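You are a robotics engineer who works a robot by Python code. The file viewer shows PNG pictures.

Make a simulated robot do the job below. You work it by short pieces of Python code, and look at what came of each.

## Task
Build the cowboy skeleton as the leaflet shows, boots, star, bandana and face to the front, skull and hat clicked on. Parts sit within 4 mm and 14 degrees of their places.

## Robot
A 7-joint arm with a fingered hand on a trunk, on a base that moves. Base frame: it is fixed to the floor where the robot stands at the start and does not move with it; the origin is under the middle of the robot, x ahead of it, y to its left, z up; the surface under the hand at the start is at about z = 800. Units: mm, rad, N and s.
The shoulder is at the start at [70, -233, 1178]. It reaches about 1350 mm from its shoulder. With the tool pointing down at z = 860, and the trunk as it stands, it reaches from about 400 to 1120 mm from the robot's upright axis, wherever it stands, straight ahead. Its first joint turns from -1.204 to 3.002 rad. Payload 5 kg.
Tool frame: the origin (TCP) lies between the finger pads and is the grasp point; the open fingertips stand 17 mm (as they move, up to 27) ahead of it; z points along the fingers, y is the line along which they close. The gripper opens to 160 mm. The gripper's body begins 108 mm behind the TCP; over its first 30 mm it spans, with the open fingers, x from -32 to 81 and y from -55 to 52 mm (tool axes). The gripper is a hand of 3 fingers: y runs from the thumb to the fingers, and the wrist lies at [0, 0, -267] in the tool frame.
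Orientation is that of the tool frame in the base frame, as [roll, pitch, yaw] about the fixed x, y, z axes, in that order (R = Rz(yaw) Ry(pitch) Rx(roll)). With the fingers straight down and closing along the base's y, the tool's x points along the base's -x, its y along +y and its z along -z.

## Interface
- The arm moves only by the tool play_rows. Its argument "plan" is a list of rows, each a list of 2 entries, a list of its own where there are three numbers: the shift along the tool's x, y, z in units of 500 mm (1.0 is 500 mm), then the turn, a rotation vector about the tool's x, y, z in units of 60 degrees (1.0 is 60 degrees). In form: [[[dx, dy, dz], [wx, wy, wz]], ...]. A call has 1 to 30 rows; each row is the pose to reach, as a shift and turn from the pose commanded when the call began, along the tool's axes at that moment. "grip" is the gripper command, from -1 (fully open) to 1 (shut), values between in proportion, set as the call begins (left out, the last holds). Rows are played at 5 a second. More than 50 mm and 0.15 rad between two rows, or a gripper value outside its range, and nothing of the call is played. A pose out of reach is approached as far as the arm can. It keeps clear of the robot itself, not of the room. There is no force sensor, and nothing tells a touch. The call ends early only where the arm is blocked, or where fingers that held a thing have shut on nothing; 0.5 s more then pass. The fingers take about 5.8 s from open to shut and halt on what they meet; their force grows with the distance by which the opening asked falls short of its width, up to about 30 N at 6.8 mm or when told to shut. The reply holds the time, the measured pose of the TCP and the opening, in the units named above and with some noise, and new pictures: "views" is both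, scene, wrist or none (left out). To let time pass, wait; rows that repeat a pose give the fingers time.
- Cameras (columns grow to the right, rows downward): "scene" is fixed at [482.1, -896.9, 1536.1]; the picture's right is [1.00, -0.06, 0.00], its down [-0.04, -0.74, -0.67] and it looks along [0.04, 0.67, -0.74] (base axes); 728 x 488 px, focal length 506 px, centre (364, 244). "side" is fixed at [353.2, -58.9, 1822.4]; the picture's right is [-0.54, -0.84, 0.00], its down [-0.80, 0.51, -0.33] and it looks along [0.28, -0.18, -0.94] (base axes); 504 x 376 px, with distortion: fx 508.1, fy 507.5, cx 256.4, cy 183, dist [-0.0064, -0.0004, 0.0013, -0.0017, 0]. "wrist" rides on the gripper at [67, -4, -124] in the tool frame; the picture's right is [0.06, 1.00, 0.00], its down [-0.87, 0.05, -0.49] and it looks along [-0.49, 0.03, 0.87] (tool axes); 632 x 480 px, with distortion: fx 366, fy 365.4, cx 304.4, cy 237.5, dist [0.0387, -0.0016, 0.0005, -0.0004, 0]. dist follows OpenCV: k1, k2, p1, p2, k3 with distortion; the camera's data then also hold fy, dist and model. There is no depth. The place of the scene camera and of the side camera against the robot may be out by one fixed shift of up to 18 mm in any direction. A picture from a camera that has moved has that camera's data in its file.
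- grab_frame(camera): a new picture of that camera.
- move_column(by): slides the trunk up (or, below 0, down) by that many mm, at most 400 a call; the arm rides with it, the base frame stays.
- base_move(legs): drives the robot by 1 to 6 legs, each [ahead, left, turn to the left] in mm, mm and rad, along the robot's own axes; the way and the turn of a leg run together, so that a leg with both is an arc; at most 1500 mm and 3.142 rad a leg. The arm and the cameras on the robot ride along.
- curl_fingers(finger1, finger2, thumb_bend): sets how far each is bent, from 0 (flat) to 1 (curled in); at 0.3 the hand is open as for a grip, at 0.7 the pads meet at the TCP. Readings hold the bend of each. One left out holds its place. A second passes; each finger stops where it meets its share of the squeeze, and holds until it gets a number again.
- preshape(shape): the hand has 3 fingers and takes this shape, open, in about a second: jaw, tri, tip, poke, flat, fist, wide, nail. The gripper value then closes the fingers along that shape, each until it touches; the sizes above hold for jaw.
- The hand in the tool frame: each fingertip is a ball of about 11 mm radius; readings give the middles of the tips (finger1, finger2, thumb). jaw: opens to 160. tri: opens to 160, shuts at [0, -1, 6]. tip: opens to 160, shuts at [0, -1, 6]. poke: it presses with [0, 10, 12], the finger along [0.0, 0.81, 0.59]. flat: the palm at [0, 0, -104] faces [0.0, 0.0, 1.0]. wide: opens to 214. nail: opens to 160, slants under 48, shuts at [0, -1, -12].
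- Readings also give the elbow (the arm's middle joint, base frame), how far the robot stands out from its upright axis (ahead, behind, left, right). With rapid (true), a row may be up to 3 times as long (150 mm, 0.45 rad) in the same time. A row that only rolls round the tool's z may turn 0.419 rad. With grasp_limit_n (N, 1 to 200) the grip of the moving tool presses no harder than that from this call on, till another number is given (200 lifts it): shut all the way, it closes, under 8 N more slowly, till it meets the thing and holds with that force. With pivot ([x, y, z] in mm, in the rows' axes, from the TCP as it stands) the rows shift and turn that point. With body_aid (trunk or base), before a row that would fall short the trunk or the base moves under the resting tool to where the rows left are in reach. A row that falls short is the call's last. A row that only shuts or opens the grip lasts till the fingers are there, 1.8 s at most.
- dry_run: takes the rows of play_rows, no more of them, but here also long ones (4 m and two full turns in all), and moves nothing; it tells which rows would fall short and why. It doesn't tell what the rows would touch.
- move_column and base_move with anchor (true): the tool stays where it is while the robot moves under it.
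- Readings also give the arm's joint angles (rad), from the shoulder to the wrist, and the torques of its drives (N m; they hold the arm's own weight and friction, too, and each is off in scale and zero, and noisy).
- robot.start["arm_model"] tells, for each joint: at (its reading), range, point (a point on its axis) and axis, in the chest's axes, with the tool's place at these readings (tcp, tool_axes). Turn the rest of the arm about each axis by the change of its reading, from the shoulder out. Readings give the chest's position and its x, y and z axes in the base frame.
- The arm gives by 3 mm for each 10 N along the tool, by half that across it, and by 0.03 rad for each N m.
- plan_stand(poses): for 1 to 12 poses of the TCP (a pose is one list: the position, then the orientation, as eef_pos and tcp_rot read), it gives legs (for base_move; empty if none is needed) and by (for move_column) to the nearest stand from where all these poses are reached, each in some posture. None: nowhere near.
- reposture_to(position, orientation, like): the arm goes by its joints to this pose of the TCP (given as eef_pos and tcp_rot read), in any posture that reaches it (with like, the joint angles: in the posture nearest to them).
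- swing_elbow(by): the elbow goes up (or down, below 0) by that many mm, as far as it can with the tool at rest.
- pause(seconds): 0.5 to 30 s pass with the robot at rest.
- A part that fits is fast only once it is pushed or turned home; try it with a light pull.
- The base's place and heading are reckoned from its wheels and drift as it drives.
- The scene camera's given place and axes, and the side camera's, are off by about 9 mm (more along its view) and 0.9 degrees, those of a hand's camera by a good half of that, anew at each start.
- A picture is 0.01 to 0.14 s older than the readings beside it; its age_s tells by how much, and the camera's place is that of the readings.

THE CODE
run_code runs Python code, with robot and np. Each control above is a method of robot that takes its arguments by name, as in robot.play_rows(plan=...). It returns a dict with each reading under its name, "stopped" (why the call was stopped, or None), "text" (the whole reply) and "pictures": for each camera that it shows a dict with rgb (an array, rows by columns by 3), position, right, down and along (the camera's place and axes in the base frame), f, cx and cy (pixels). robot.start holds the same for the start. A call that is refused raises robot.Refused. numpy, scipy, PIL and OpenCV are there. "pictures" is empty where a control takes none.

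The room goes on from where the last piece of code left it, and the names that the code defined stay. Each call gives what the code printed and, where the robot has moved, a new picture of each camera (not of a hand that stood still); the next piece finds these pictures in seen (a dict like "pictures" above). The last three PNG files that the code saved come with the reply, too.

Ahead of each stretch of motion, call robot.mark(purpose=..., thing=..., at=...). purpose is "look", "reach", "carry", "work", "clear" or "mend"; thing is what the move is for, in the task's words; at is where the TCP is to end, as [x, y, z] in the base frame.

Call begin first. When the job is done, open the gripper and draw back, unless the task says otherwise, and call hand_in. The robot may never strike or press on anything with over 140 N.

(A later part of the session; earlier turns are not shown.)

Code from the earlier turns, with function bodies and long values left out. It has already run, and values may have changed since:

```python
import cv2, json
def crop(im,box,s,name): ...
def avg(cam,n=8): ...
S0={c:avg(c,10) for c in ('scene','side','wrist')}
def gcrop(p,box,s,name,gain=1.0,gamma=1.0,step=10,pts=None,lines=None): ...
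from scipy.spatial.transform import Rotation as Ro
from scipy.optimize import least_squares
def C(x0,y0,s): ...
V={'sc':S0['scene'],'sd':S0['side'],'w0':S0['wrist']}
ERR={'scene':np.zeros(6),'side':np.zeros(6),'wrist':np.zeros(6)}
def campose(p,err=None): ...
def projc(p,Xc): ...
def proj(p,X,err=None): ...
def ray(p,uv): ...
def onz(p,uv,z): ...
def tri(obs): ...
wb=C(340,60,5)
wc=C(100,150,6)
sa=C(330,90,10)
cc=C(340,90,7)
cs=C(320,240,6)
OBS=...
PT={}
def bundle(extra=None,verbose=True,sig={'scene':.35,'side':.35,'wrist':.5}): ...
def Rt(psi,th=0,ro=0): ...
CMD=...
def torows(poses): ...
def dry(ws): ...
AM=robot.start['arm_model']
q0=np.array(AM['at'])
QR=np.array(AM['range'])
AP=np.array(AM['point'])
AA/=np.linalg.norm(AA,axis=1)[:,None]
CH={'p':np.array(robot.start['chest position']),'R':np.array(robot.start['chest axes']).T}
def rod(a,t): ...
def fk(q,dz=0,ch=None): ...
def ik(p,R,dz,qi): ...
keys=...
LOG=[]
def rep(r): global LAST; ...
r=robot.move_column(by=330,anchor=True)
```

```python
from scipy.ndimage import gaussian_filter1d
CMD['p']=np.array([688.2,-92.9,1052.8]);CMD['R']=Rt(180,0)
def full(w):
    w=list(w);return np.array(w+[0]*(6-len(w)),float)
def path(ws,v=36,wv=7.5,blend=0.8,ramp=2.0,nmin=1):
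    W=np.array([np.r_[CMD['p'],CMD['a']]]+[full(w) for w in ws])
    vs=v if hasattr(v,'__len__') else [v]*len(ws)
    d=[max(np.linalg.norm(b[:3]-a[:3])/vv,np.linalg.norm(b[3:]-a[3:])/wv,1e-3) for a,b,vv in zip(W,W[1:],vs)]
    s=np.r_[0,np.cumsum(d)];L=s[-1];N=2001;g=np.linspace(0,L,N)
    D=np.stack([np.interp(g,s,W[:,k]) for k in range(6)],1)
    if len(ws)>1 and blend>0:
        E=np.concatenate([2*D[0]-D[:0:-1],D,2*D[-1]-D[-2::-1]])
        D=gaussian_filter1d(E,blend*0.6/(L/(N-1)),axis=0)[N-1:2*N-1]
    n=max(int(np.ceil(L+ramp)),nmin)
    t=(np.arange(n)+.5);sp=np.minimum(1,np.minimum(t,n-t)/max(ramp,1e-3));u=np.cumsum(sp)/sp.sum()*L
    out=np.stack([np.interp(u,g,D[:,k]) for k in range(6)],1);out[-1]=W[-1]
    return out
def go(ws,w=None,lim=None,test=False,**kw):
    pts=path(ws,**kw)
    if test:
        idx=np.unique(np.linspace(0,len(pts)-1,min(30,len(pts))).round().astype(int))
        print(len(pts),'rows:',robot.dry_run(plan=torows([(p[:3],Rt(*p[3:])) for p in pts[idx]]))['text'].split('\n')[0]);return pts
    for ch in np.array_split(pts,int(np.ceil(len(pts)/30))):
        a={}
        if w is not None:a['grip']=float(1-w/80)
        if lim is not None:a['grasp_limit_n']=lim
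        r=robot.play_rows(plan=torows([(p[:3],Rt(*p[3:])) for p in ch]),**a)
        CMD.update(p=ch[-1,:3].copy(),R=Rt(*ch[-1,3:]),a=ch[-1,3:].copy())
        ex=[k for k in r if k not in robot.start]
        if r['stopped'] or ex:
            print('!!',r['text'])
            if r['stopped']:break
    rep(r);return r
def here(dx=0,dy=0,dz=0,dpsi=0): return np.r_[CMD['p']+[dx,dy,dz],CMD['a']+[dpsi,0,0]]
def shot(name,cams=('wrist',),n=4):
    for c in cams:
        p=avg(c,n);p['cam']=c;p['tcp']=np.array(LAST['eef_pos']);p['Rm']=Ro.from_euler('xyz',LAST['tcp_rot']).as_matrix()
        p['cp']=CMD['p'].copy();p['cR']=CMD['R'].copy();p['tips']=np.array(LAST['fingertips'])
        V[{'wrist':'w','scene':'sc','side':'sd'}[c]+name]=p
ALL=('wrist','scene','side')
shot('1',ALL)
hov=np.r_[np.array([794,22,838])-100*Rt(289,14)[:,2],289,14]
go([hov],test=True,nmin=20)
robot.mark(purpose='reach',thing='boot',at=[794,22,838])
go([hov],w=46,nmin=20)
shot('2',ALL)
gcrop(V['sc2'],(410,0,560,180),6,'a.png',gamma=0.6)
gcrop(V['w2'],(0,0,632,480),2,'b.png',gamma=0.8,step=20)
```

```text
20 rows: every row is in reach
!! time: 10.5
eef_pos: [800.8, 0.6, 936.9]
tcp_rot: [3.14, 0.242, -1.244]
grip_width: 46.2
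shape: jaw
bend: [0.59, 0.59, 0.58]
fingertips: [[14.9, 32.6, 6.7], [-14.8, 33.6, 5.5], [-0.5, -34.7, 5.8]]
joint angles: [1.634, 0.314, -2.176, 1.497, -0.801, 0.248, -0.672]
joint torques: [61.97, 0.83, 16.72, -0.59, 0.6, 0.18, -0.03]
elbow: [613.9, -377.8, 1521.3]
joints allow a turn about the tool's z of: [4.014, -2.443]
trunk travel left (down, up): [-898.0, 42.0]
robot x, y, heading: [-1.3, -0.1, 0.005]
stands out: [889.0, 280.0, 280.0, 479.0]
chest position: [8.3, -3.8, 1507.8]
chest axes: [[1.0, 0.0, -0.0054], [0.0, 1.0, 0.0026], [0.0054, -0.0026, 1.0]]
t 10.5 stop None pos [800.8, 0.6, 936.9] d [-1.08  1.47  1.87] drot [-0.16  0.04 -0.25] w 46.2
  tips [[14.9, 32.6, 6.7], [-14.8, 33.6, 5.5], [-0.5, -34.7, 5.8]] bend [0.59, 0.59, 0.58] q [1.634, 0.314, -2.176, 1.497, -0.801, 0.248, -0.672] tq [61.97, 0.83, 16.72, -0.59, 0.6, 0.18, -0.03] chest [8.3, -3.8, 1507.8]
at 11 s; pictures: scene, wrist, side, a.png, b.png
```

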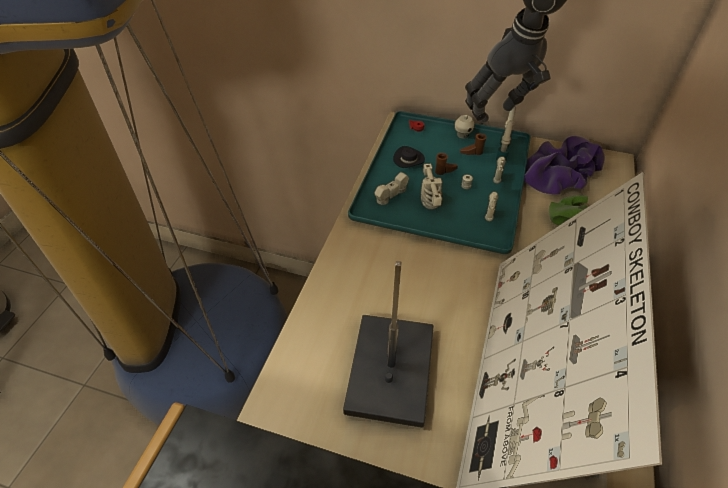

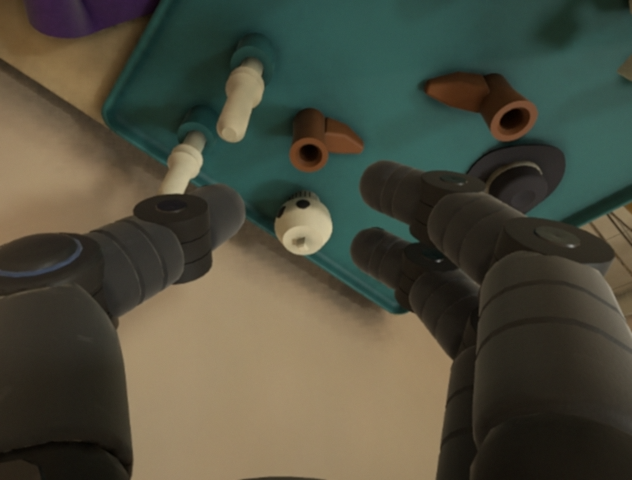

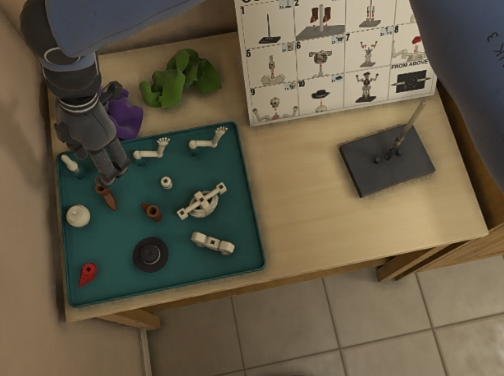

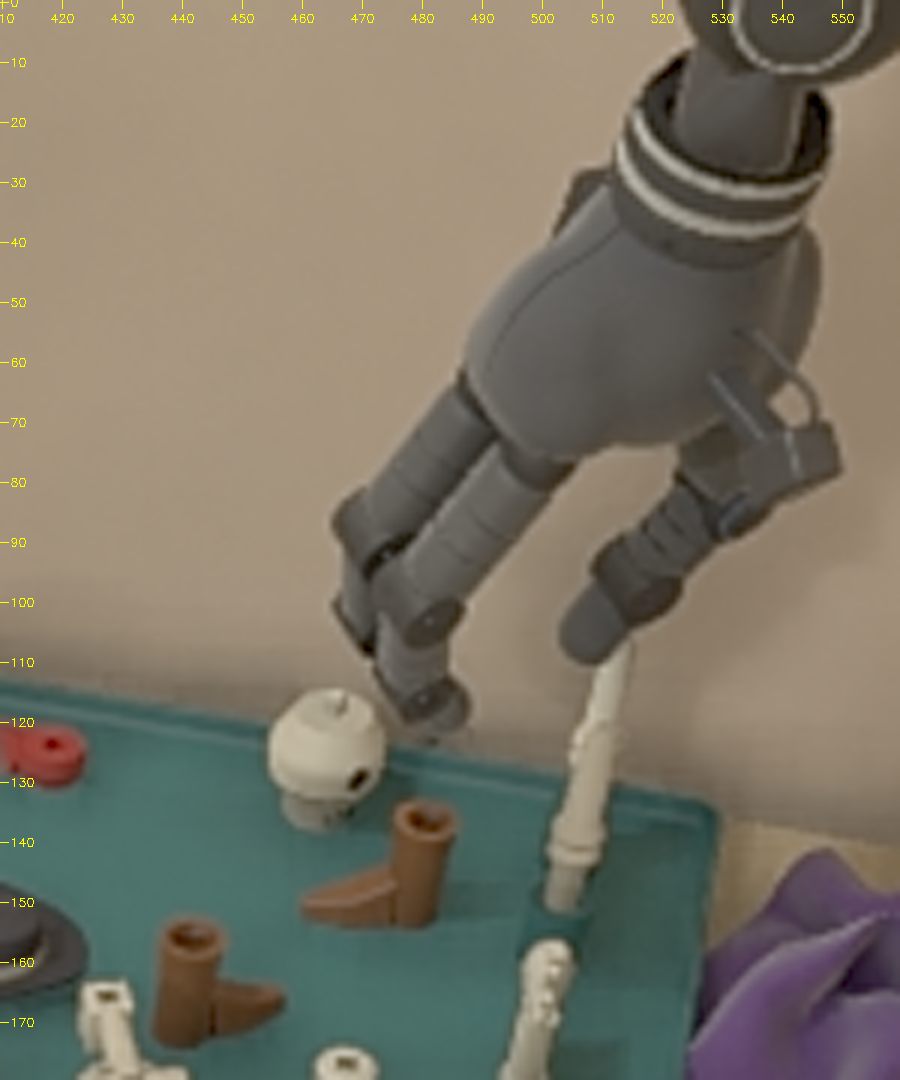

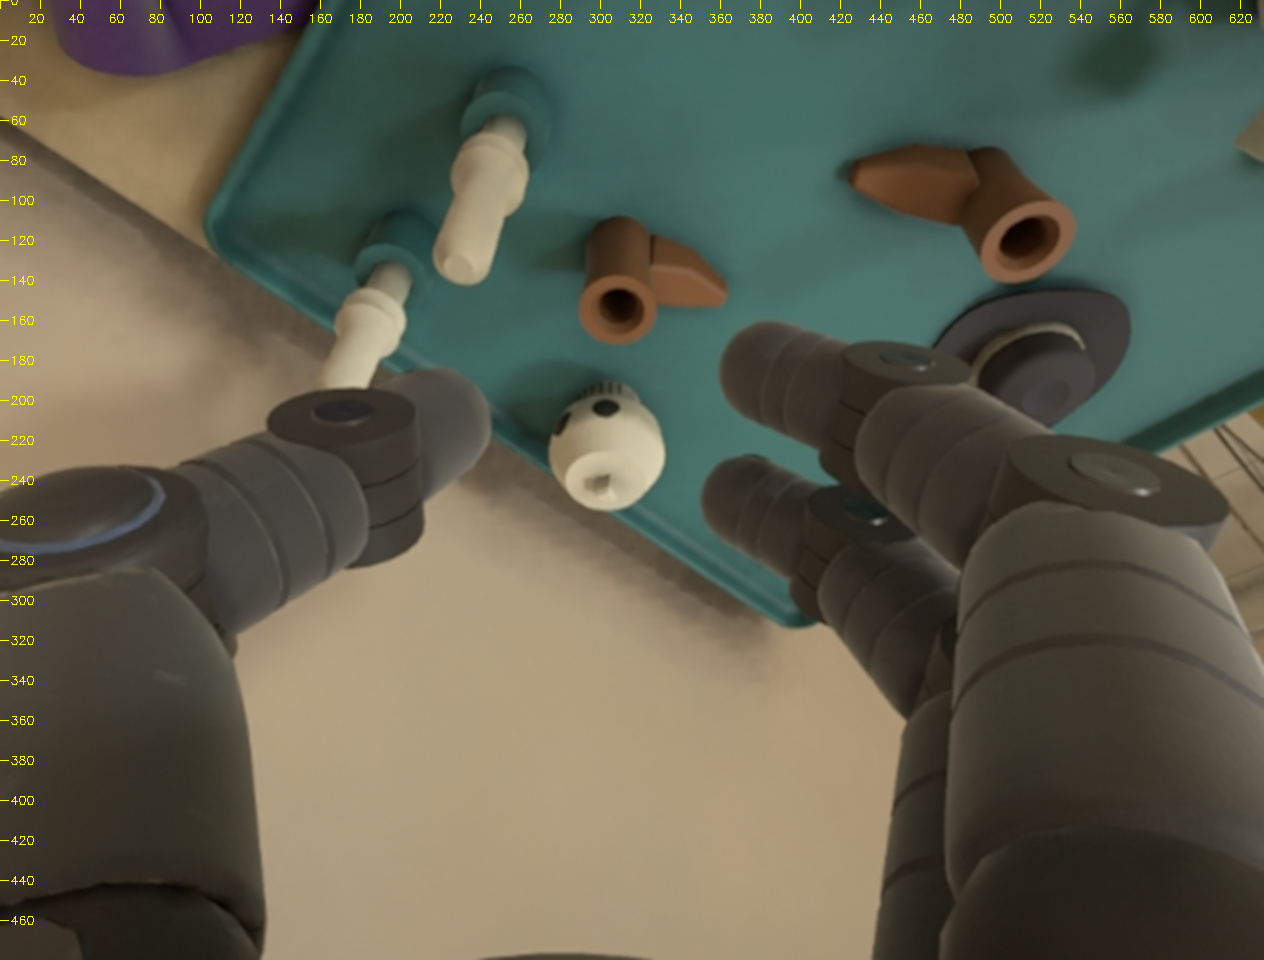

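```python
def totool(p,X,ref=None):
    ref=ref or p; return (np.asarray(X)-ref['tcp'])@ref['Rm']
def fromtool(p,x): return p['tcp']+np.asarray(x,float)@p['Rm'].T
def ontool(p,uv,k,val):
    o,d=ray(p,uv);o=totool(p,o);d=d@p['Rm'];return o+d*(val-o[k])/d[k]
for n,uv,x in (('f1dip',(455,180),27),('f1pip',(558,236),28),('thdip',(171,206),12),('thpip',(30,256),15)): print(n,ontool(V['w2'],uv,0,x))
for uv in ((497,11),(490,11),(499,0),(423,11)): print(uv,ontool(V['sc1'],uv,1,0),ontool(V['sc1'],uv,1,20))
gcrop(V['w2'],(160,20,420,290),5,'a.png',gamma=0.7,pts=proj(V['w2'],fromtool(V['w2'],V['w2']['tips'])))
gcrop(V['w2'],(400,50,600,230),6,'b.png',gamma=0.7)
gcrop(V['sd2'],(30,80,240,240),7,'c.png',gamma=0.7)
```

```text
f1dip [ 27.    47.14 -12.42]
f1pip [ 28.    57.13 -49.79]
thdip [ 12.   -45.1  -12.57]
thpip [ 15.   -65.44 -50.24]
(497, 11) [ -53.13    0.   -117.99] [ -59.51   20.   -109.15]
(490, 11) [ -41.66    0.   -118.36] [ -47.76   20.   -109.53]
(499, 0) [ -53.03    0.   -135.29] [ -59.42   20.   -126.87]
(423, 11) [  67.21    0.   -121.86] [  63.8    20.   -113.11]
at 11 s; pictures: a.png, b.png, c.png
```

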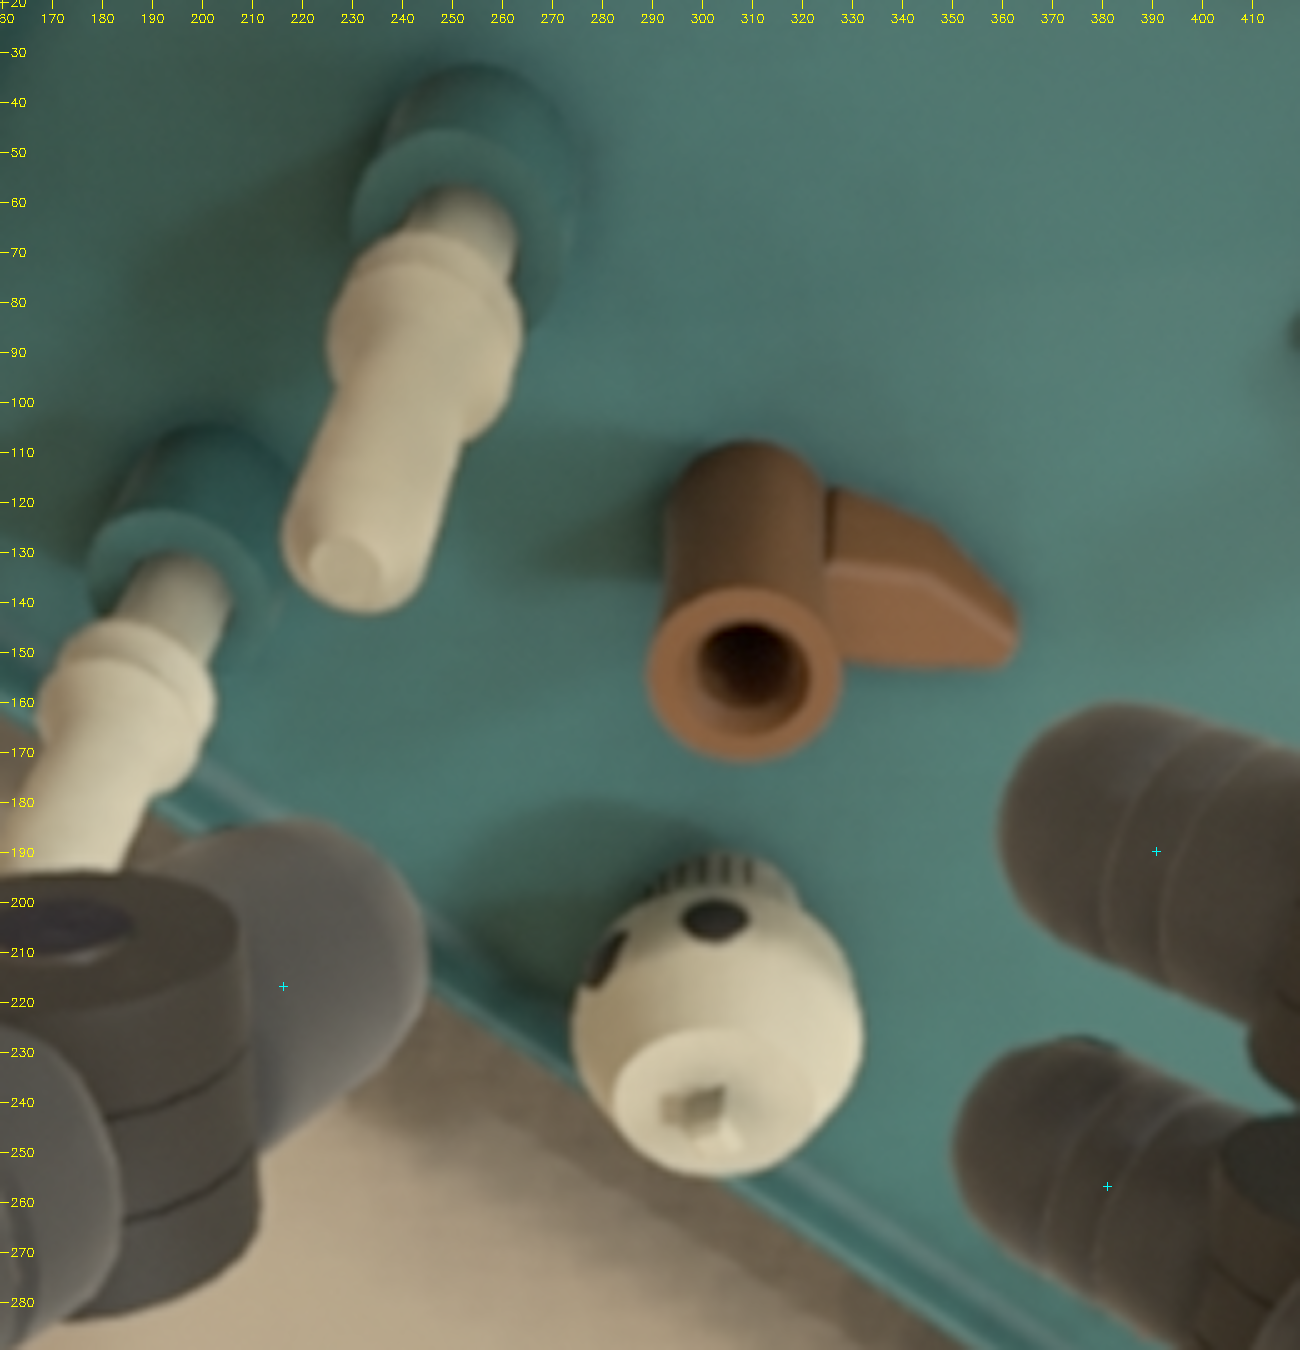

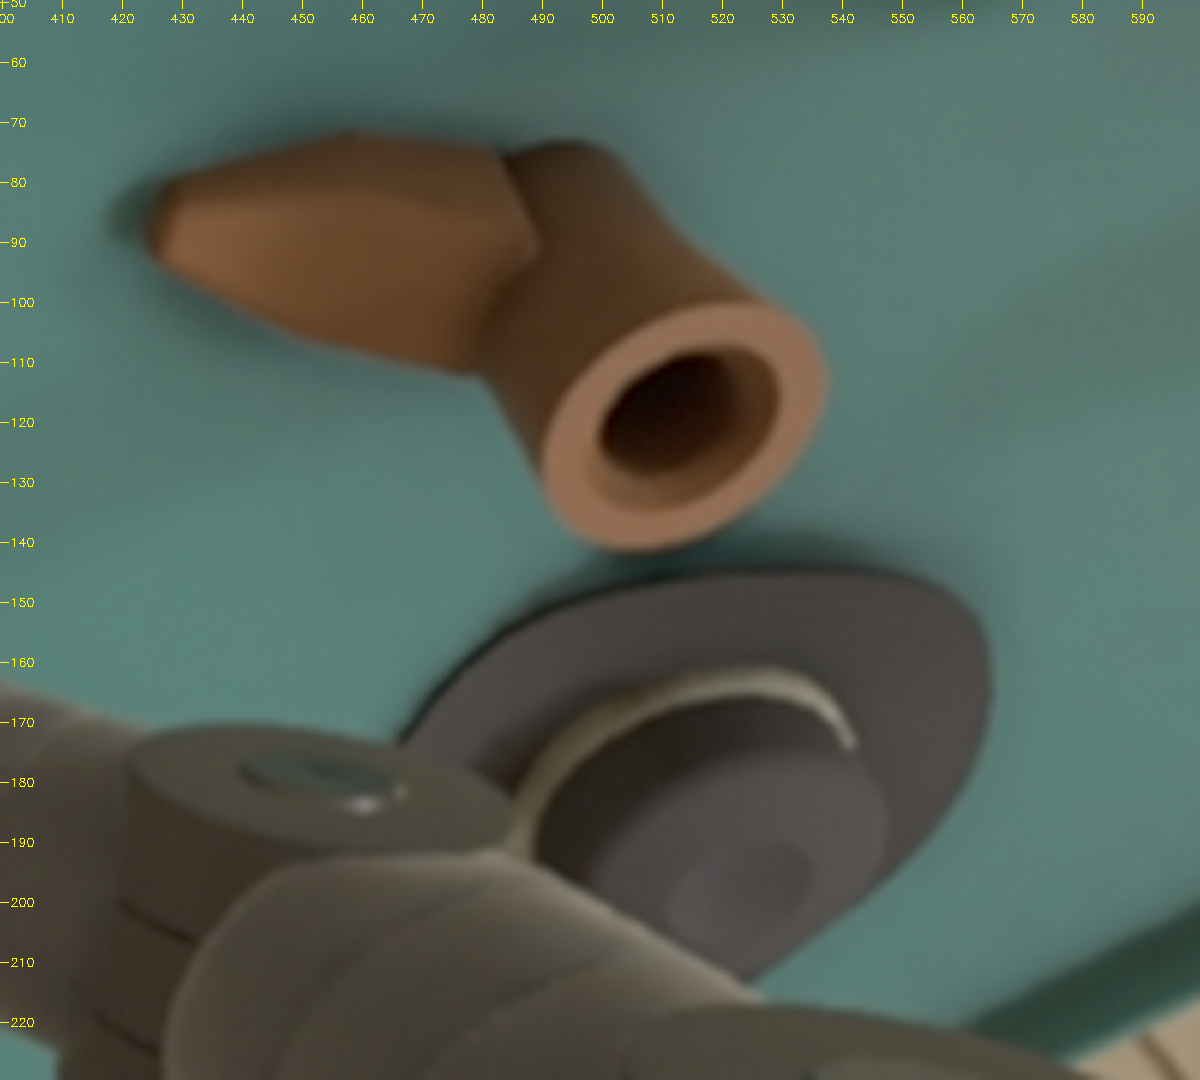

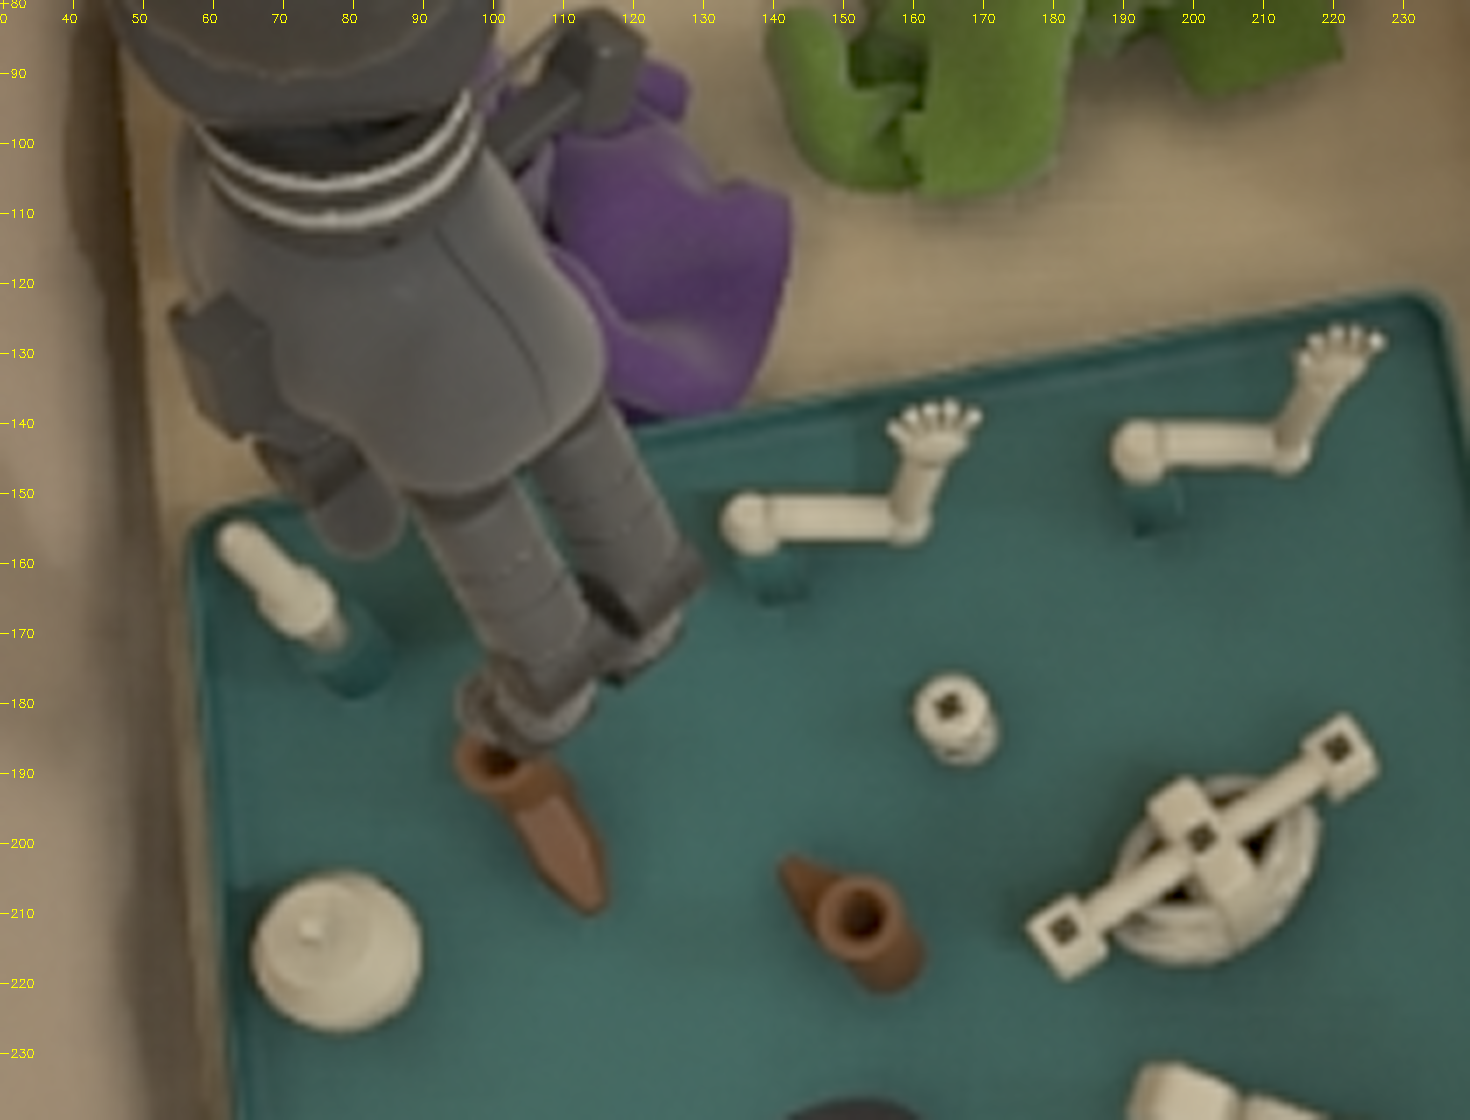

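```python
from scipy.ndimage import map_coordinates
def edge(p,uv,n,rng=3,sign=0):
    t=np.arange(-rng-1,rng+1.01,0.2);uv=np.array(uv,float);n=np.array(n,float);n/=np.linalg.norm(n);tg=np.array([-n[1],n[0]])
    pr=0
    for o in(-.7,0,.7):
        Q=uv+o*tg+t[:,None]*n
        pr=pr+np.stack([map_coordinates(p['f32'][...,c],[Q[:,1],Q[:,0]],order=1,mode='nearest') for c in range(3)],1)/3
    g=gaussian_filter1d(pr,3,axis=0,order=1,mode='nearest')*5
    m=np.linalg.norm(g,axis=1) if sign==0 else sign*g.sum(1)/1.73
    m[:5]=0;m[-5:]=0;i=int(m.argmax())
    if i<1 or i>=len(m)-1:return uv,0
    den=m[i-1]-2*m[i]+m[i+1];o=0.5*(m[i-1]-m[i+1])/den if den<0 else 0
    return uv+(t[i]+0.2*np.clip(o,-1,1))*n,m[i]
def circ(c,r,n=36,a0=0,a1=360,R=None):
    a=np.radians(np.linspace(a0,a1,n));q=r*np.stack([np.cos(a),np.sin(a),0*a],1)
    return np.array(c)+(q if R is None else q@R.T)
def fitcirc(p,uv,z,r,a0=0,a1=350,rng=2,thr=3):
    c=onz(p,uv,z)
    for it in range(2):
        U=proj(p,circ(c,r,36,a0,a1));T=np.gradient(U,axis=0)
        E=[edge(p,u,(t[1],-t[0]),rng) for u,t in zip(U,T)]
        Q=np.array([onz(p,e,z)[:2] for e,m in E if m>thr])
        s=least_squares(lambda x:np.linalg.norm(Q-x[:2],axis=1)-x[2],[c[0],c[1],r],loss='cauchy',f_scale=.2)
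        c=np.r_[s.x[:2],z];r=s.x[2]
    print('circle',c,'r',round(r,2),'n',len(Q),'rms',np.median(abs(s.fun)).round(2));return tuple(proj(p,c))
a=C(160,20,5);b=C(400,50,6);c=C(30,80,7)
OBS['boot2']['w2']=fitcirc(V['w2'],a(745,674),840,11.5);OBS['boot2']['w0']=fitcirc(V['w0'],OBS['boot2']['w0'],840,11.5)
OBS['boot1']['w2']=fitcirc(V['w2'],b(684,427),840,11.5);OBS['boot1']['w0']=fitcirc(V['w0'],OBS['boot1']['w0'],840,11.5)
OBS['skullpeg']['w2']=a(714,1139);OBS['skullpeg']['sc']=C(410,0,6)(338,696)
OBS['leg1']={'w2':a(346,569),'w0':wb(205,1182)}
OBS['leg2']['w0']=wb(471,1283)
OBS['armB']={'w0':wc(1276,573),'sd':c(748,516),'sc':cc(1131,481)}
OBS['boot2']['sd']=c(496,757)
TIPC=[]
for k,l in enumerate([[(998,830),(1008,775),(1040,732),(1085,707),(1008,885),(1035,925)],[(951,1155),(962,1100),(1000,1057),(1040,1042),(965,1205),(995,1240)],[(429,965),(415,897),(375,845),(310,818),(418,1020),(385,1068)]]):
    c0=proj(V['w2'],fromtool(V['w2'],V['w2']['tips'][k]))
    for q in l:
        u=np.array(a(*q));TIPC.append(('w2',k,edge(V['w2'],u,u-c0,2)[0]))
def rayc(p,uv):
    K=np.array([[p['f'],0,p['cx']-.5],[0,p.get('fy',p['f']),p['cy']-.5],[0,0,1]])
    q=cv2.undistortPoints(np.array([[uv]],float),K,np.array(p.get('dist',np.zeros(5)),float))[0,0];d=np.r_[q,1];return d/np.linalg.norm(d)
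def tipd(e):
    o=[]
    for v,k,uv in TIPC:
        pos,R=campose(V[v],e);Xc=(fromtool(V[v],V[v]['tips'][k])-pos)@R
        o.append(np.linalg.norm(np.cross(Xc,rayc(V[v],uv))))
    return np.array(o)
def extra(X,e):
    d=tipd(e)
    return np.r_[(d-11)/1.5,(X['ribM'][2]-X['ribP'][2])/.3,(X['boot1'][2]-X['boot2'][2])/.2,(X['pl_pp'][2]-X['pl_mm'][2])/.3,(X['pl_mp'][2]-X['pl_mm'][2])/.3]
print(tipd(ERR));bundle(extra);print(tipd(ERR))
for v in('w1','w2'): print(totool(V[v],V[v]['position']),V[v]['along']@V[v]['Rm'])
```

```text
circle [789.61  24.17 840.  ] r 12.2 n 36 rms 0.03
circle [793.97  22.33 840.  ] r 12.31 n 36 rms 0.07
circle [689.7  -40.93 840.  ] r 12.3 n 36 rms 0.08
circle [694.5  -42.63 840.  ] r 12.18 n 36 rms 0.05
[12.13 12.48 12.57 12.12 11.29 10.31 13.18 13.9  14.03 13.28 11.88 10.06 11.51 12.6  13.09 13.53 10.71 10.08]
scene [-0.22  7.    5.3 ] [-0.25 -0.19  0.06] sd [4.63 5.34 5.59] [0.25 0.24 0.27]
side [11.68  0.63 11.23] [-0.17 -0.2  -0.23] sd [5.22 5.   4.55] [0.29 0.29 0.24]
wrist [ 1.92  3.2  -5.82] [-0.12 -0.28 -0.21] sd [0.73 0.75 1.53] [0.17 0.17 0.23]
ribC [ 657.98 -135.87  861.76] sd [0.81 0.75 1.94] {'w0': 0.1, 'sd': 0.1, 'sc': 0.2}
ribM [ 660.48 -181.5   862.07] sd [0.93 0.95 1.84] {'w0': 0.1, 'sd': 0.2, 'sc': 0.1}
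ribP [655.15 -90.22 862.08] sd [0.71 0.6  1.84] {'w0': 0.1, 'sd': 0.1, 'sc': 0.1}
spine [741.29 -95.6  832.35] sd [0.76 0.67 2.  ] {'w0': 0.2, 'sd': 0.2, 'sc': 0.0}
boot1 [693.33 -43.65 848.87] sd [0.62 0.42 1.47] {'w0': 0.2, 'sd': 0.1, 'sc': 0.1, 'w2': 0.1}
boot2 [791.14  20.64 848.87] sd [0.48 0.59 1.49] {'w0': 0.2, 'sc': 0.2, 'w2': 0.3, 'sd': 0.4}
band [666.12 119.01 819.86] sd [0.95 1.11 2.14] {'w0': 0.1, 'sd': 0.0, 'sc': 0.2}
bandtip [647.07 153.07 808.43] sd [1.09 1.3  2.22] {'w0': 0.1, 'sd': 0.2, 'sc': 0.1}
skullpeg [768.21  86.23 859.82] sd [0.61 0.8  1.58] {'w0': 0.5, 'sd': 0.4, 'w2': 0.2, 'sc': 0.4}
pelv [ 579.73 -112.36  834.28] sd [1.14 1.09 2.15] {'sd': 0.2, 'sc': 0.3}
toe1 [734.63 -31.96 809.65] sd [0.73 0.67 2.08] {'w0': 0.3, 'sd': 0.3, 'sc': 0.1}
toe2 [749.8   20.87 810.7 ] sd [0.78 0.78 2.13] {'w0': 0.3, 'sd': 0.3, 'sc': 0.2}
armA [ 772.35 -181.12  860.91] sd [1.01 0.97 1.96] {'w0': 0.5, 'sd': 0.7, 'sc': 0.1}
leg2 [858.98  47.64 906.35] sd [1.08 1.06 1.87] {'w0': 0.1, 'sd': 0.1, 'sc': 0.0}
rodtop [ 541.97 -515.57 1065.58] sd [2.44 2.8  2.9 ] {'sd': 0.0, 'sc': 0.0}
pl_pp [ 617.86 -447.72  821.2 ] sd [2.09 2.36 2.8 ] {'sd': 0.4, 'sc': 0.3}
pl_mp [ 503.01 -420.8   821.1 ] sd [2.15 2.41 2.8 ] {'sd': 0.3, 'sc': 0.3}
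pl_mm [ 466.94 -583.07  821.19] sd [2.81 3.26 2.81] {'sd': 0.3, 'sc': 0.2}
pegM [ 536.94 -539.99  833.87] sd [2.51 2.93 3.01] {'sd': 0.1, 'sc': 0.1}
leg1 [838.31  -7.78 906.07] sd [0.64 0.84 1.56] {'w2': 0.2, 'w0': 0.4}
armB [812.56 -74.44 861.06] sd [0.89 0.77 1.95] {'w0': 0.2, 'sd': 0.1, 'sc': 0.1}
[10.98 10.92 10.87 10.5  10.77 10.48 12.   12.   11.71 10.88 11.59 10.66 10.84 11.11 11.24 11.74 10.95 11.31]
[  66.72   -3.13 -123.14] [-0.49  0.03  0.87]
[  66.59   -5.02 -123.57] [-0.49  0.03  0.87]
at 11 s; pictures: none, as the robot has not moved
```

```python
for n,uv,x in (('f1dip',(455,180),27),('f1pip',(558,236),28),('thdip',(171,206),13),('thpip',(30,256),16)): print(n,ontool(V['w2'],uv,0,x))
def hand(w):
    d=(w-46)/2;S=[]
    def seg(a,b,r0,r1,nm):
        for t in np.linspace(0,1,9):S.append((np.array(a)*(1-t)+np.array(b)*t,r0*(1-t)+r1*t,nm))
    for x in(15,-15):
        t=(x,33+d,6);di=(x,50+d*.85,-15);pi=(x,60+d*.45,-54);ba=(x,40,-112)
        seg(t,di,11,13,f'f{x}d');seg(di,pi,13,14,f'f{x}m');seg(pi,ba,14,14,f'f{x}p')
    t=(0,-34.5-d,6);di=(0,-44-d*.85,-17);pi=(0,-65-d*.45,-55);ba=(0,-42,-112)
    seg(t,di,11,14,'td');seg(di,pi,14,17,'tm');seg(pi,ba,17,16,'tp')
    seg((0,-25,-136),(0,25,-136),34,34,'palm');seg((0,0,-150),(0,0,-230),40,40,'cuff');seg((0,0,-267),(0,0,-350),45,60,'wrist')
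    seg((-42,0,-128),(-42,0,-165),14,14,'box');seg((35,-4,-140),(72,-4,-135),10,18,'cam')
    return np.array([s[0] for s in S]),np.array([s[1] for s in S]),[s[2] for s in S]
TZ=805.
OB={'leg1':([838.3,-7.8,TZ],[838.3,-7.8,901],6.5),'leg2':([859,47.6,TZ],[859,47.6,901],6.5),'knee1':([838.3,-7.8,855],[838.3,-7.8,870],9),'skull':([768.2,86.2,832],[768.2,86.2,836],24),
'boot1':([693.3,-43.6,TZ],[693.3,-43.6,842],13),'boot2':([791.1,20.6,TZ],[791.1,20.6,842],13),'armB':([812.5,-74.4,TZ],[812.5,-74.4,855],9),
'rod':([542,-515.5,820],[542,-515.5,1063],4.5),'post':([542,-515.5,820],[542,-515.5,922],6.5),'rib':([660.5,-181.5,853],[655,-90,853],12)}
def clear(pose,w,skip=(),top=4):
    pose=full(pose);X,r,nm=hand(w);X=pose[:3]+X@Rt(*pose[3:]).T;o=[]
    for k,(a,b,ro) in OB.items():
        if k in skip:continue
        a=np.array(a,float);b=np.array(b,float);t=np.clip((X-a)@(b-a)/((b-a)@(b-a)),0,1)
        d=np.linalg.norm(X-a-t[:,None]*(b-a),axis=1)-r-ro;o.append((round(float(d.min()),1),k,nm[d.argmin()]))
    d=408-X[:,:2]@[.334,.943]-r;o.append((round(float(d.min()),1),'wall',nm[d.argmin()]))
    return sorted(o)[:top]
def gp(c,psi,th=0,ro=0,off=(0,1.7,6)): return np.r_[np.array(c)-Rt(psi,th,ro)@np.array(off),psi,th,ro]
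for psi in(270,280,290,300,310):
    for th in (20,28):
        print(psi,th,clear(gp([791.1,20.6,837],psi,th),30,('boot2',)),clear(gp([536.6,-540,853],psi-13,th),20))
```

```text
f1dip [ 27.    48.19 -16.21]
f1pip [ 28.    58.5  -54.02]
thdip [ 13.  -44.3 -19.5]
thpip [ 16.   -64.19 -56.96]
270 20 [(-10.0, 'leg1', 'tp'), (-8.6, 'knee1', 'tm'), (16.9, 'skull', 'f-15d'), (22.7, 'leg2', 'tm')] [(3.6, 'post', 'f-15d'), (5.6, 'rod', 'f-15d'), (344.8, 'rib', 'f-15d'), (484.6, 'boot1', 'f-15d')]
270 28 [(-14.2, 'knee1', 'tm'), (-13.0, 'leg1', 'tm'), (18.0, 'skull', 'f-15d'), (26.8, 'leg2', 'tm')] [(4.1, 'post', 'f-15d'), (6.1, 'rod', 'f-15d'), (345.7, 'rib', 'f-15d'), (485.5, 'boot1', 'f-15d')]
280 20 [(-2.5, 'leg1', 'tp'), (0.1, 'knee1', 'tm'), (12.8, 'leg2', 'tm'), (21.2, 'skull', 'f-15d')] [(7.3, 'post', 'f-15d'), (9.3, 'rod', 'f-15d'), (348.5, 'rib', 'f-15d'), (488.2, 'boot1', 'f-15d')]
280 28 [(-6.4, 'leg1', 'tp'), (-5.1, 'knee1', 'tm'), (18.2, 'leg2', 'tm'), (22.2, 'skull', 'f-15d')] [(7.7, 'post', 'f-15d'), (9.7, 'rod', 'f-15d'), (349.3, 'rib', 'f-15d'), (489.1, 'boot1', 'f-15d')]
290 20 [(1.6, 'leg2', 'tm'), (5.9, 'leg1', 'tp'), (8.8, 'knee1', 'tm'), (25.8, 'skull', 'f-15d')] [(10.4, 'post', 'td'), (12.2, 'rod', 'box'), (346.7, 'rib', 'td'), (487.5, 'boot1', 'td')]
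290 28 [(0.2, 'leg1', 'tp'), (4.1, 'knee1', 'tm'), (8.1, 'leg2', 'tm'), (26.8, 'skull', 'f-15d')] [(10.4, 'post', 'td'), (12.4, 'rod', 'td'), (346.7, 'rib', 'td'), (487.5, 'boot1', 'td')]
300 20 [(-9.7, 'leg2', 'tm'), (14.7, 'leg1', 'tp'), (17.3, 'knee1', 'tm'), (30.5, 'skull', 'f-15d')] [(6.9, 'post', 'td'), (8.9, 'rod', 'td'), (340.5, 'rib', 'tm'), (481.5, 'boot1', 'tm')]
300 28 [(-3.2, 'leg2', 'tm'), (8.3, 'leg1', 'tp'), (13.2, 'knee1', 'tm'), (31.4, 'skull', 'f-15d')] [(6.9, 'post', 'td'), (8.9, 'rod', 'td'), (343.1, 'rib', 'td'), (483.9, 'boot1', 'td')]
310 20 [(-16.9, 'leg2', 'tm'), (23.1, 'leg1', 'tp'), (25.4, 'knee1', 'tm'), (30.1, 'skull', 'td')] [(3.2, 'post', 'td'), (5.2, 'rod', 'td'), (330.2, 'rib', 'tm'), (470.8, 'boot1', 'tm')]
310 28 [(-15.0, 'leg2', 'tm'), (16.8, 'leg1', 'tp'), (21.7, 'knee1', 'tm'), (30.1, 'skull', 'td')] [(3.2, 'post', 'td'), (5.2, 'rod', 'td'), (335.8, 'rib', 'tm'), (476.5, 'boot1', 'tm')]
at 11 s; pictures: none, as the robot has not moved
```

```python
for v in('w0','w1','w2'): print(v,V[v]['position'],V[v]['along']*1000,V[v]['right']*1000)
print([robot.grab_frame(camera='wrist')['pictures']['wrist']['position'] for i in range(3)], seen['wrist']['position'] if 'wrist' in seen else None)
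for v in('w0','w1'):
    for n in('boot1','boot2'): fitcirc(V[v],proj(V[v],PT[n]),848.9,12)
for psi in(285,290,295):
    for ro in (4,6):
        print(psi,ro,[clear(gp([791.1,20.6,z],psi,20,ro,(0,0.5,6)),30,('boot2',),2) for z in(837,855,875)],clear(gp([536.6,-540,853],psi-13,20,ro),20,top=3))
```

```text
w0 [ 621.8  -95.9 1176.2] [ 490.1   32.6 -871.1] [-61.8 998.1   2.6]
w1 [ 621.4  -96.  1175.8] [ 488.9   33.1 -871.7] [-61.9 998.1   3.1]
w2 [ 836.   -87.  1040.9] [-251.   637.6 -728.3] [-925.2 -379.2  -13.2]
[array([ 836. ,  -87. , 1040.9]), array([ 836. ,  -87. , 1040.9]), array([ 836. ,  -87. , 1040.9])] [ 836.   -87.  1040.9]
circle [693.13 -43.75 848.9 ] r 12.05 n 36 rms 0.06
circle [791.32  20.56 848.9 ] r 12.16 n 36 rms 0.07
circle [693.18 -43.74 848.9 ] r 12.06 n 36 rms 0.07
circle [791.32  20.63 848.9 ] r 12.17 n 36 rms 0.08
285 4 [[(-2.2, 'leg1', 'tp'), (2.8, 'knee1', 'tm')], [(2.7, 'leg1', 'tm'), (8.9, 'knee1', 'tm')], [(7.4, 'leg1', 'tm'), (16.5, 'leg2', 'tm')]] [(8.9, 'post', 'f-15d'), (10.9, 'rod', 'f-15d'), (349.1, 'rib', 'td')]
285 6 [[(-3.3, 'leg1', 'tp'), (2.3, 'knee1', 'tm')], [(1.6, 'leg1', 'tm'), (9.0, 'knee1', 'tm')], [(7.2, 'leg1', 'tm'), (18.4, 'leg2', 'tm')]] [(8.7, 'post', 'f-15d'), (10.7, 'rod', 'f-15d'), (349.4, 'rib', 'td')]
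290 4 [[(2.1, 'leg1', 'tp'), (5.5, 'leg2', 'tm')], [(7.2, 'leg1', 'tm'), (7.5, 'leg2', 'tm')], [(11.0, 'leg1', 'tm'), (13.6, 'leg2', 'tm')]] [(10.6, 'post', 'f-15d'), (12.6, 'rod', 'f-15d'), (347.2, 'rib', 'td')]
290 6 [[(0.7, 'leg1', 'tp'), (6.1, 'knee1', 'tm')], [(6.0, 'leg1', 'tm'), (9.7, 'leg2', 'tm')], [(10.7, 'leg1', 'tm'), (15.5, 'leg2', 'tm')]] [(10.5, 'post', 'f-15d'), (12.5, 'rod', 'f-15d'), (347.5, 'rib', 'td')]
295 4 [[(0.3, 'leg2', 'tm'), (6.4, 'leg1', 'tp')], [(3.4, 'leg2', 'tm'), (11.7, 'leg1', 'tm')], [(11.0, 'leg2', 'tm'), (14.7, 'leg1', 'tm')]] [(9.2, 'post', 'td'), (11.2, 'rod', 'td'), (345.4, 'rib', 'td')]
295 6 [[(2.3, 'leg2', 'tm'), (5.0, 'leg1', 'tp')], [(5.7, 'leg2', 'tm'), (10.4, 'leg1', 'tm')], [(13.0, 'leg2', 'tm'), (14.2, 'leg1', 'tm')]] [(9.4, 'post', 'td'), (11.4, 'rod', 'td'), (345.7, 'rib', 'td')]
at 11 s; pictures: none, as the robot has not moved
```

```python
def rawR(p):
    R=np.array([p['right'],p['down'],p['along']]).T;u,_,vt=np.linalg.svd(R);return u@vt
for v in('w1','w2'): V[v]['mtcp']=V[v]['tcp'];V[v]['mR']=V[v]['Rm']
CT={'p':np.array([66.7,-4.,-123.6]),'R':Ro.from_matrix([V[v]['mR'].T@rawR(V[v]) for v in('w1','w2')]).mean().as_matrix()}
print(CT['R'].T*100)
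def camtool(p):
    R=rawR(p)@CT['R'].T;return np.array(p['position'])-R@CT['p'],R
def shot(name,cams=('wrist',),n=4):
    for c in cams:
        p=avg(c,n);p['cam']=c
        if c=='wrist': tp,tR=camtool(p)
        p['tcp']=tp;p['Rm']=tR;p['mtcp']=np.array(LAST['eef_pos']);p['mR']=Ro.from_euler('xyz',LAST['tcp_rot']).as_matrix()
        p['cp']=CMD['p'].copy();p['cR']=CMD['R'].copy();p['tips']=np.array(LAST['fingertips'])
        V[{'wrist':'w','scene':'sc','side':'sd'}[c]+name]=p
for k in '12':
    for c in('w','sc','sd'): V[c+k]['tcp'],V[c+k]['Rm']=camtool(V['w'+k])
def rep(r):
    global LAST,NOW
    LAST=r;NOW=camtool(robot.grab_frame(camera='wrist')['pictures']['wrist'])
    Rm=Ro.from_euler('xyz',r['tcp_rot']).as_matrix()
    LOG.append((r['time'],np.array(r['eef_pos']),Rm,CMD['p'].copy(),CMD['R'].copy(),r['joint angles'],r['joint torques'],NOW))
    print('t',r['time'],'stop',r['stopped'],'tcp',NOW[0],'d',NOW[0]-CMD['p'],'drot',np.degrees(Ro.from_matrix(NOW[1]@CMD['R'].T).as_rotvec()),'w',r['grip_width'],'meas-cam',np.array(r['eef_pos'])-NOW[0])
    print('  tips',r['fingertips'],'q',r['joint angles'],'tq',r['joint torques'],'chest',r['chest position'])
robot.start["joints allow a turn about the tool's z of"]=None
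bundle(extra,False);print(PT['boot2'],PT['leg1'],PT['leg2'])
rep(LAST)
G=gp([PT['boot2'][0],PT['boot2'][1],838],291,18,4,(0,0.7,6));print(G,clear(G,30,('boot2',)))
off=NOW[0]-CMD['p']
G1=G.copy();G1[:3]-=off
go([G1+[0,0,65,0,0,0],G1+[0,0,28,0,0,0]],w=30,v=18)
shot('3',ALL)
gcrop(V['w3'],(130,40,490,330),4,'a.png',gamma=0.7,pts=proj(V['w3'],[PT['boot2'],PT['leg1'],PT['leg2'],PT['skullpeg']]+list(fromtool(V['w3'],V['w3']['tips']))))
```

```text
[[  6.35  99.8   -0.15]
 [-86.95   5.46 -49.09]
 [-48.98   3.25  87.12]]
scene [-0.32  8.61  2.26] [-0.19 -0.2   0.05] sd [4.64 5.35 5.59] [0.25 0.24 0.27]
side [13.16 -0.14  8.27] [-0.19 -0.26 -0.23] sd [5.23 5.01 4.56] [0.29 0.29 0.24]
wrist [ 0.49  2.87 -6.62] [-0.25 -0.09 -0.17] sd [0.73 0.75 1.53] [0.18 0.17 0.23]
[791.73  20.88 848.95] [839.29  -7.57 906.04] [859.73  47.88 906.73]
t 10.5 stop None tcp [801.84   1.09 936.9 ] d [-0.04  1.96  1.87] drot [-0.13 -0.01 -0.27] w 46.2 meas-cam [-1.04 -0.49 -0.  ]
  tips [[14.9, 32.6, 6.7], [-14.8, 33.6, 5.5], [-0.5, -34.7, 5.8]] q [1.634, 0.314, -2.176, 1.497, -0.801, 0.248, -0.672] tq [61.97, 0.83, 16.72, -0.59, 0.6, 0.18, -0.03] chest [8.3, -3.8, 1507.8]
[792.66  19.23 843.74 291.    18.     4.  ] [(2.1, 'leg2', 'tm'), (6.1, 'leg1', 'tp'), (9.4, 'knee1', 'tm'), (25.6, 'skull', 'f-15d')]
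t 12.1 stop None tcp [791.47  19.85 871.58] d [-1.22  2.58  1.71] drot [ 0.18 -0.03 -0.01] w 30.4 meas-cam [ 1.43 -1.65 -0.78]
  tips [[14.3, 24.3, 6.2], [-15.1, 24.7, 6.5], [0.2, -27.0, 4.4]] q [1.525, 0.332, -2.168, 1.471, -0.681, 0.176, -0.742] tq [59.84, 1.09, 16.73, 0.61, 0.94, 0.08, -0.03] chest [8.3, -3.9, 1507.8]
at 12 s; pictures: scene, wrist, side, a.png
```

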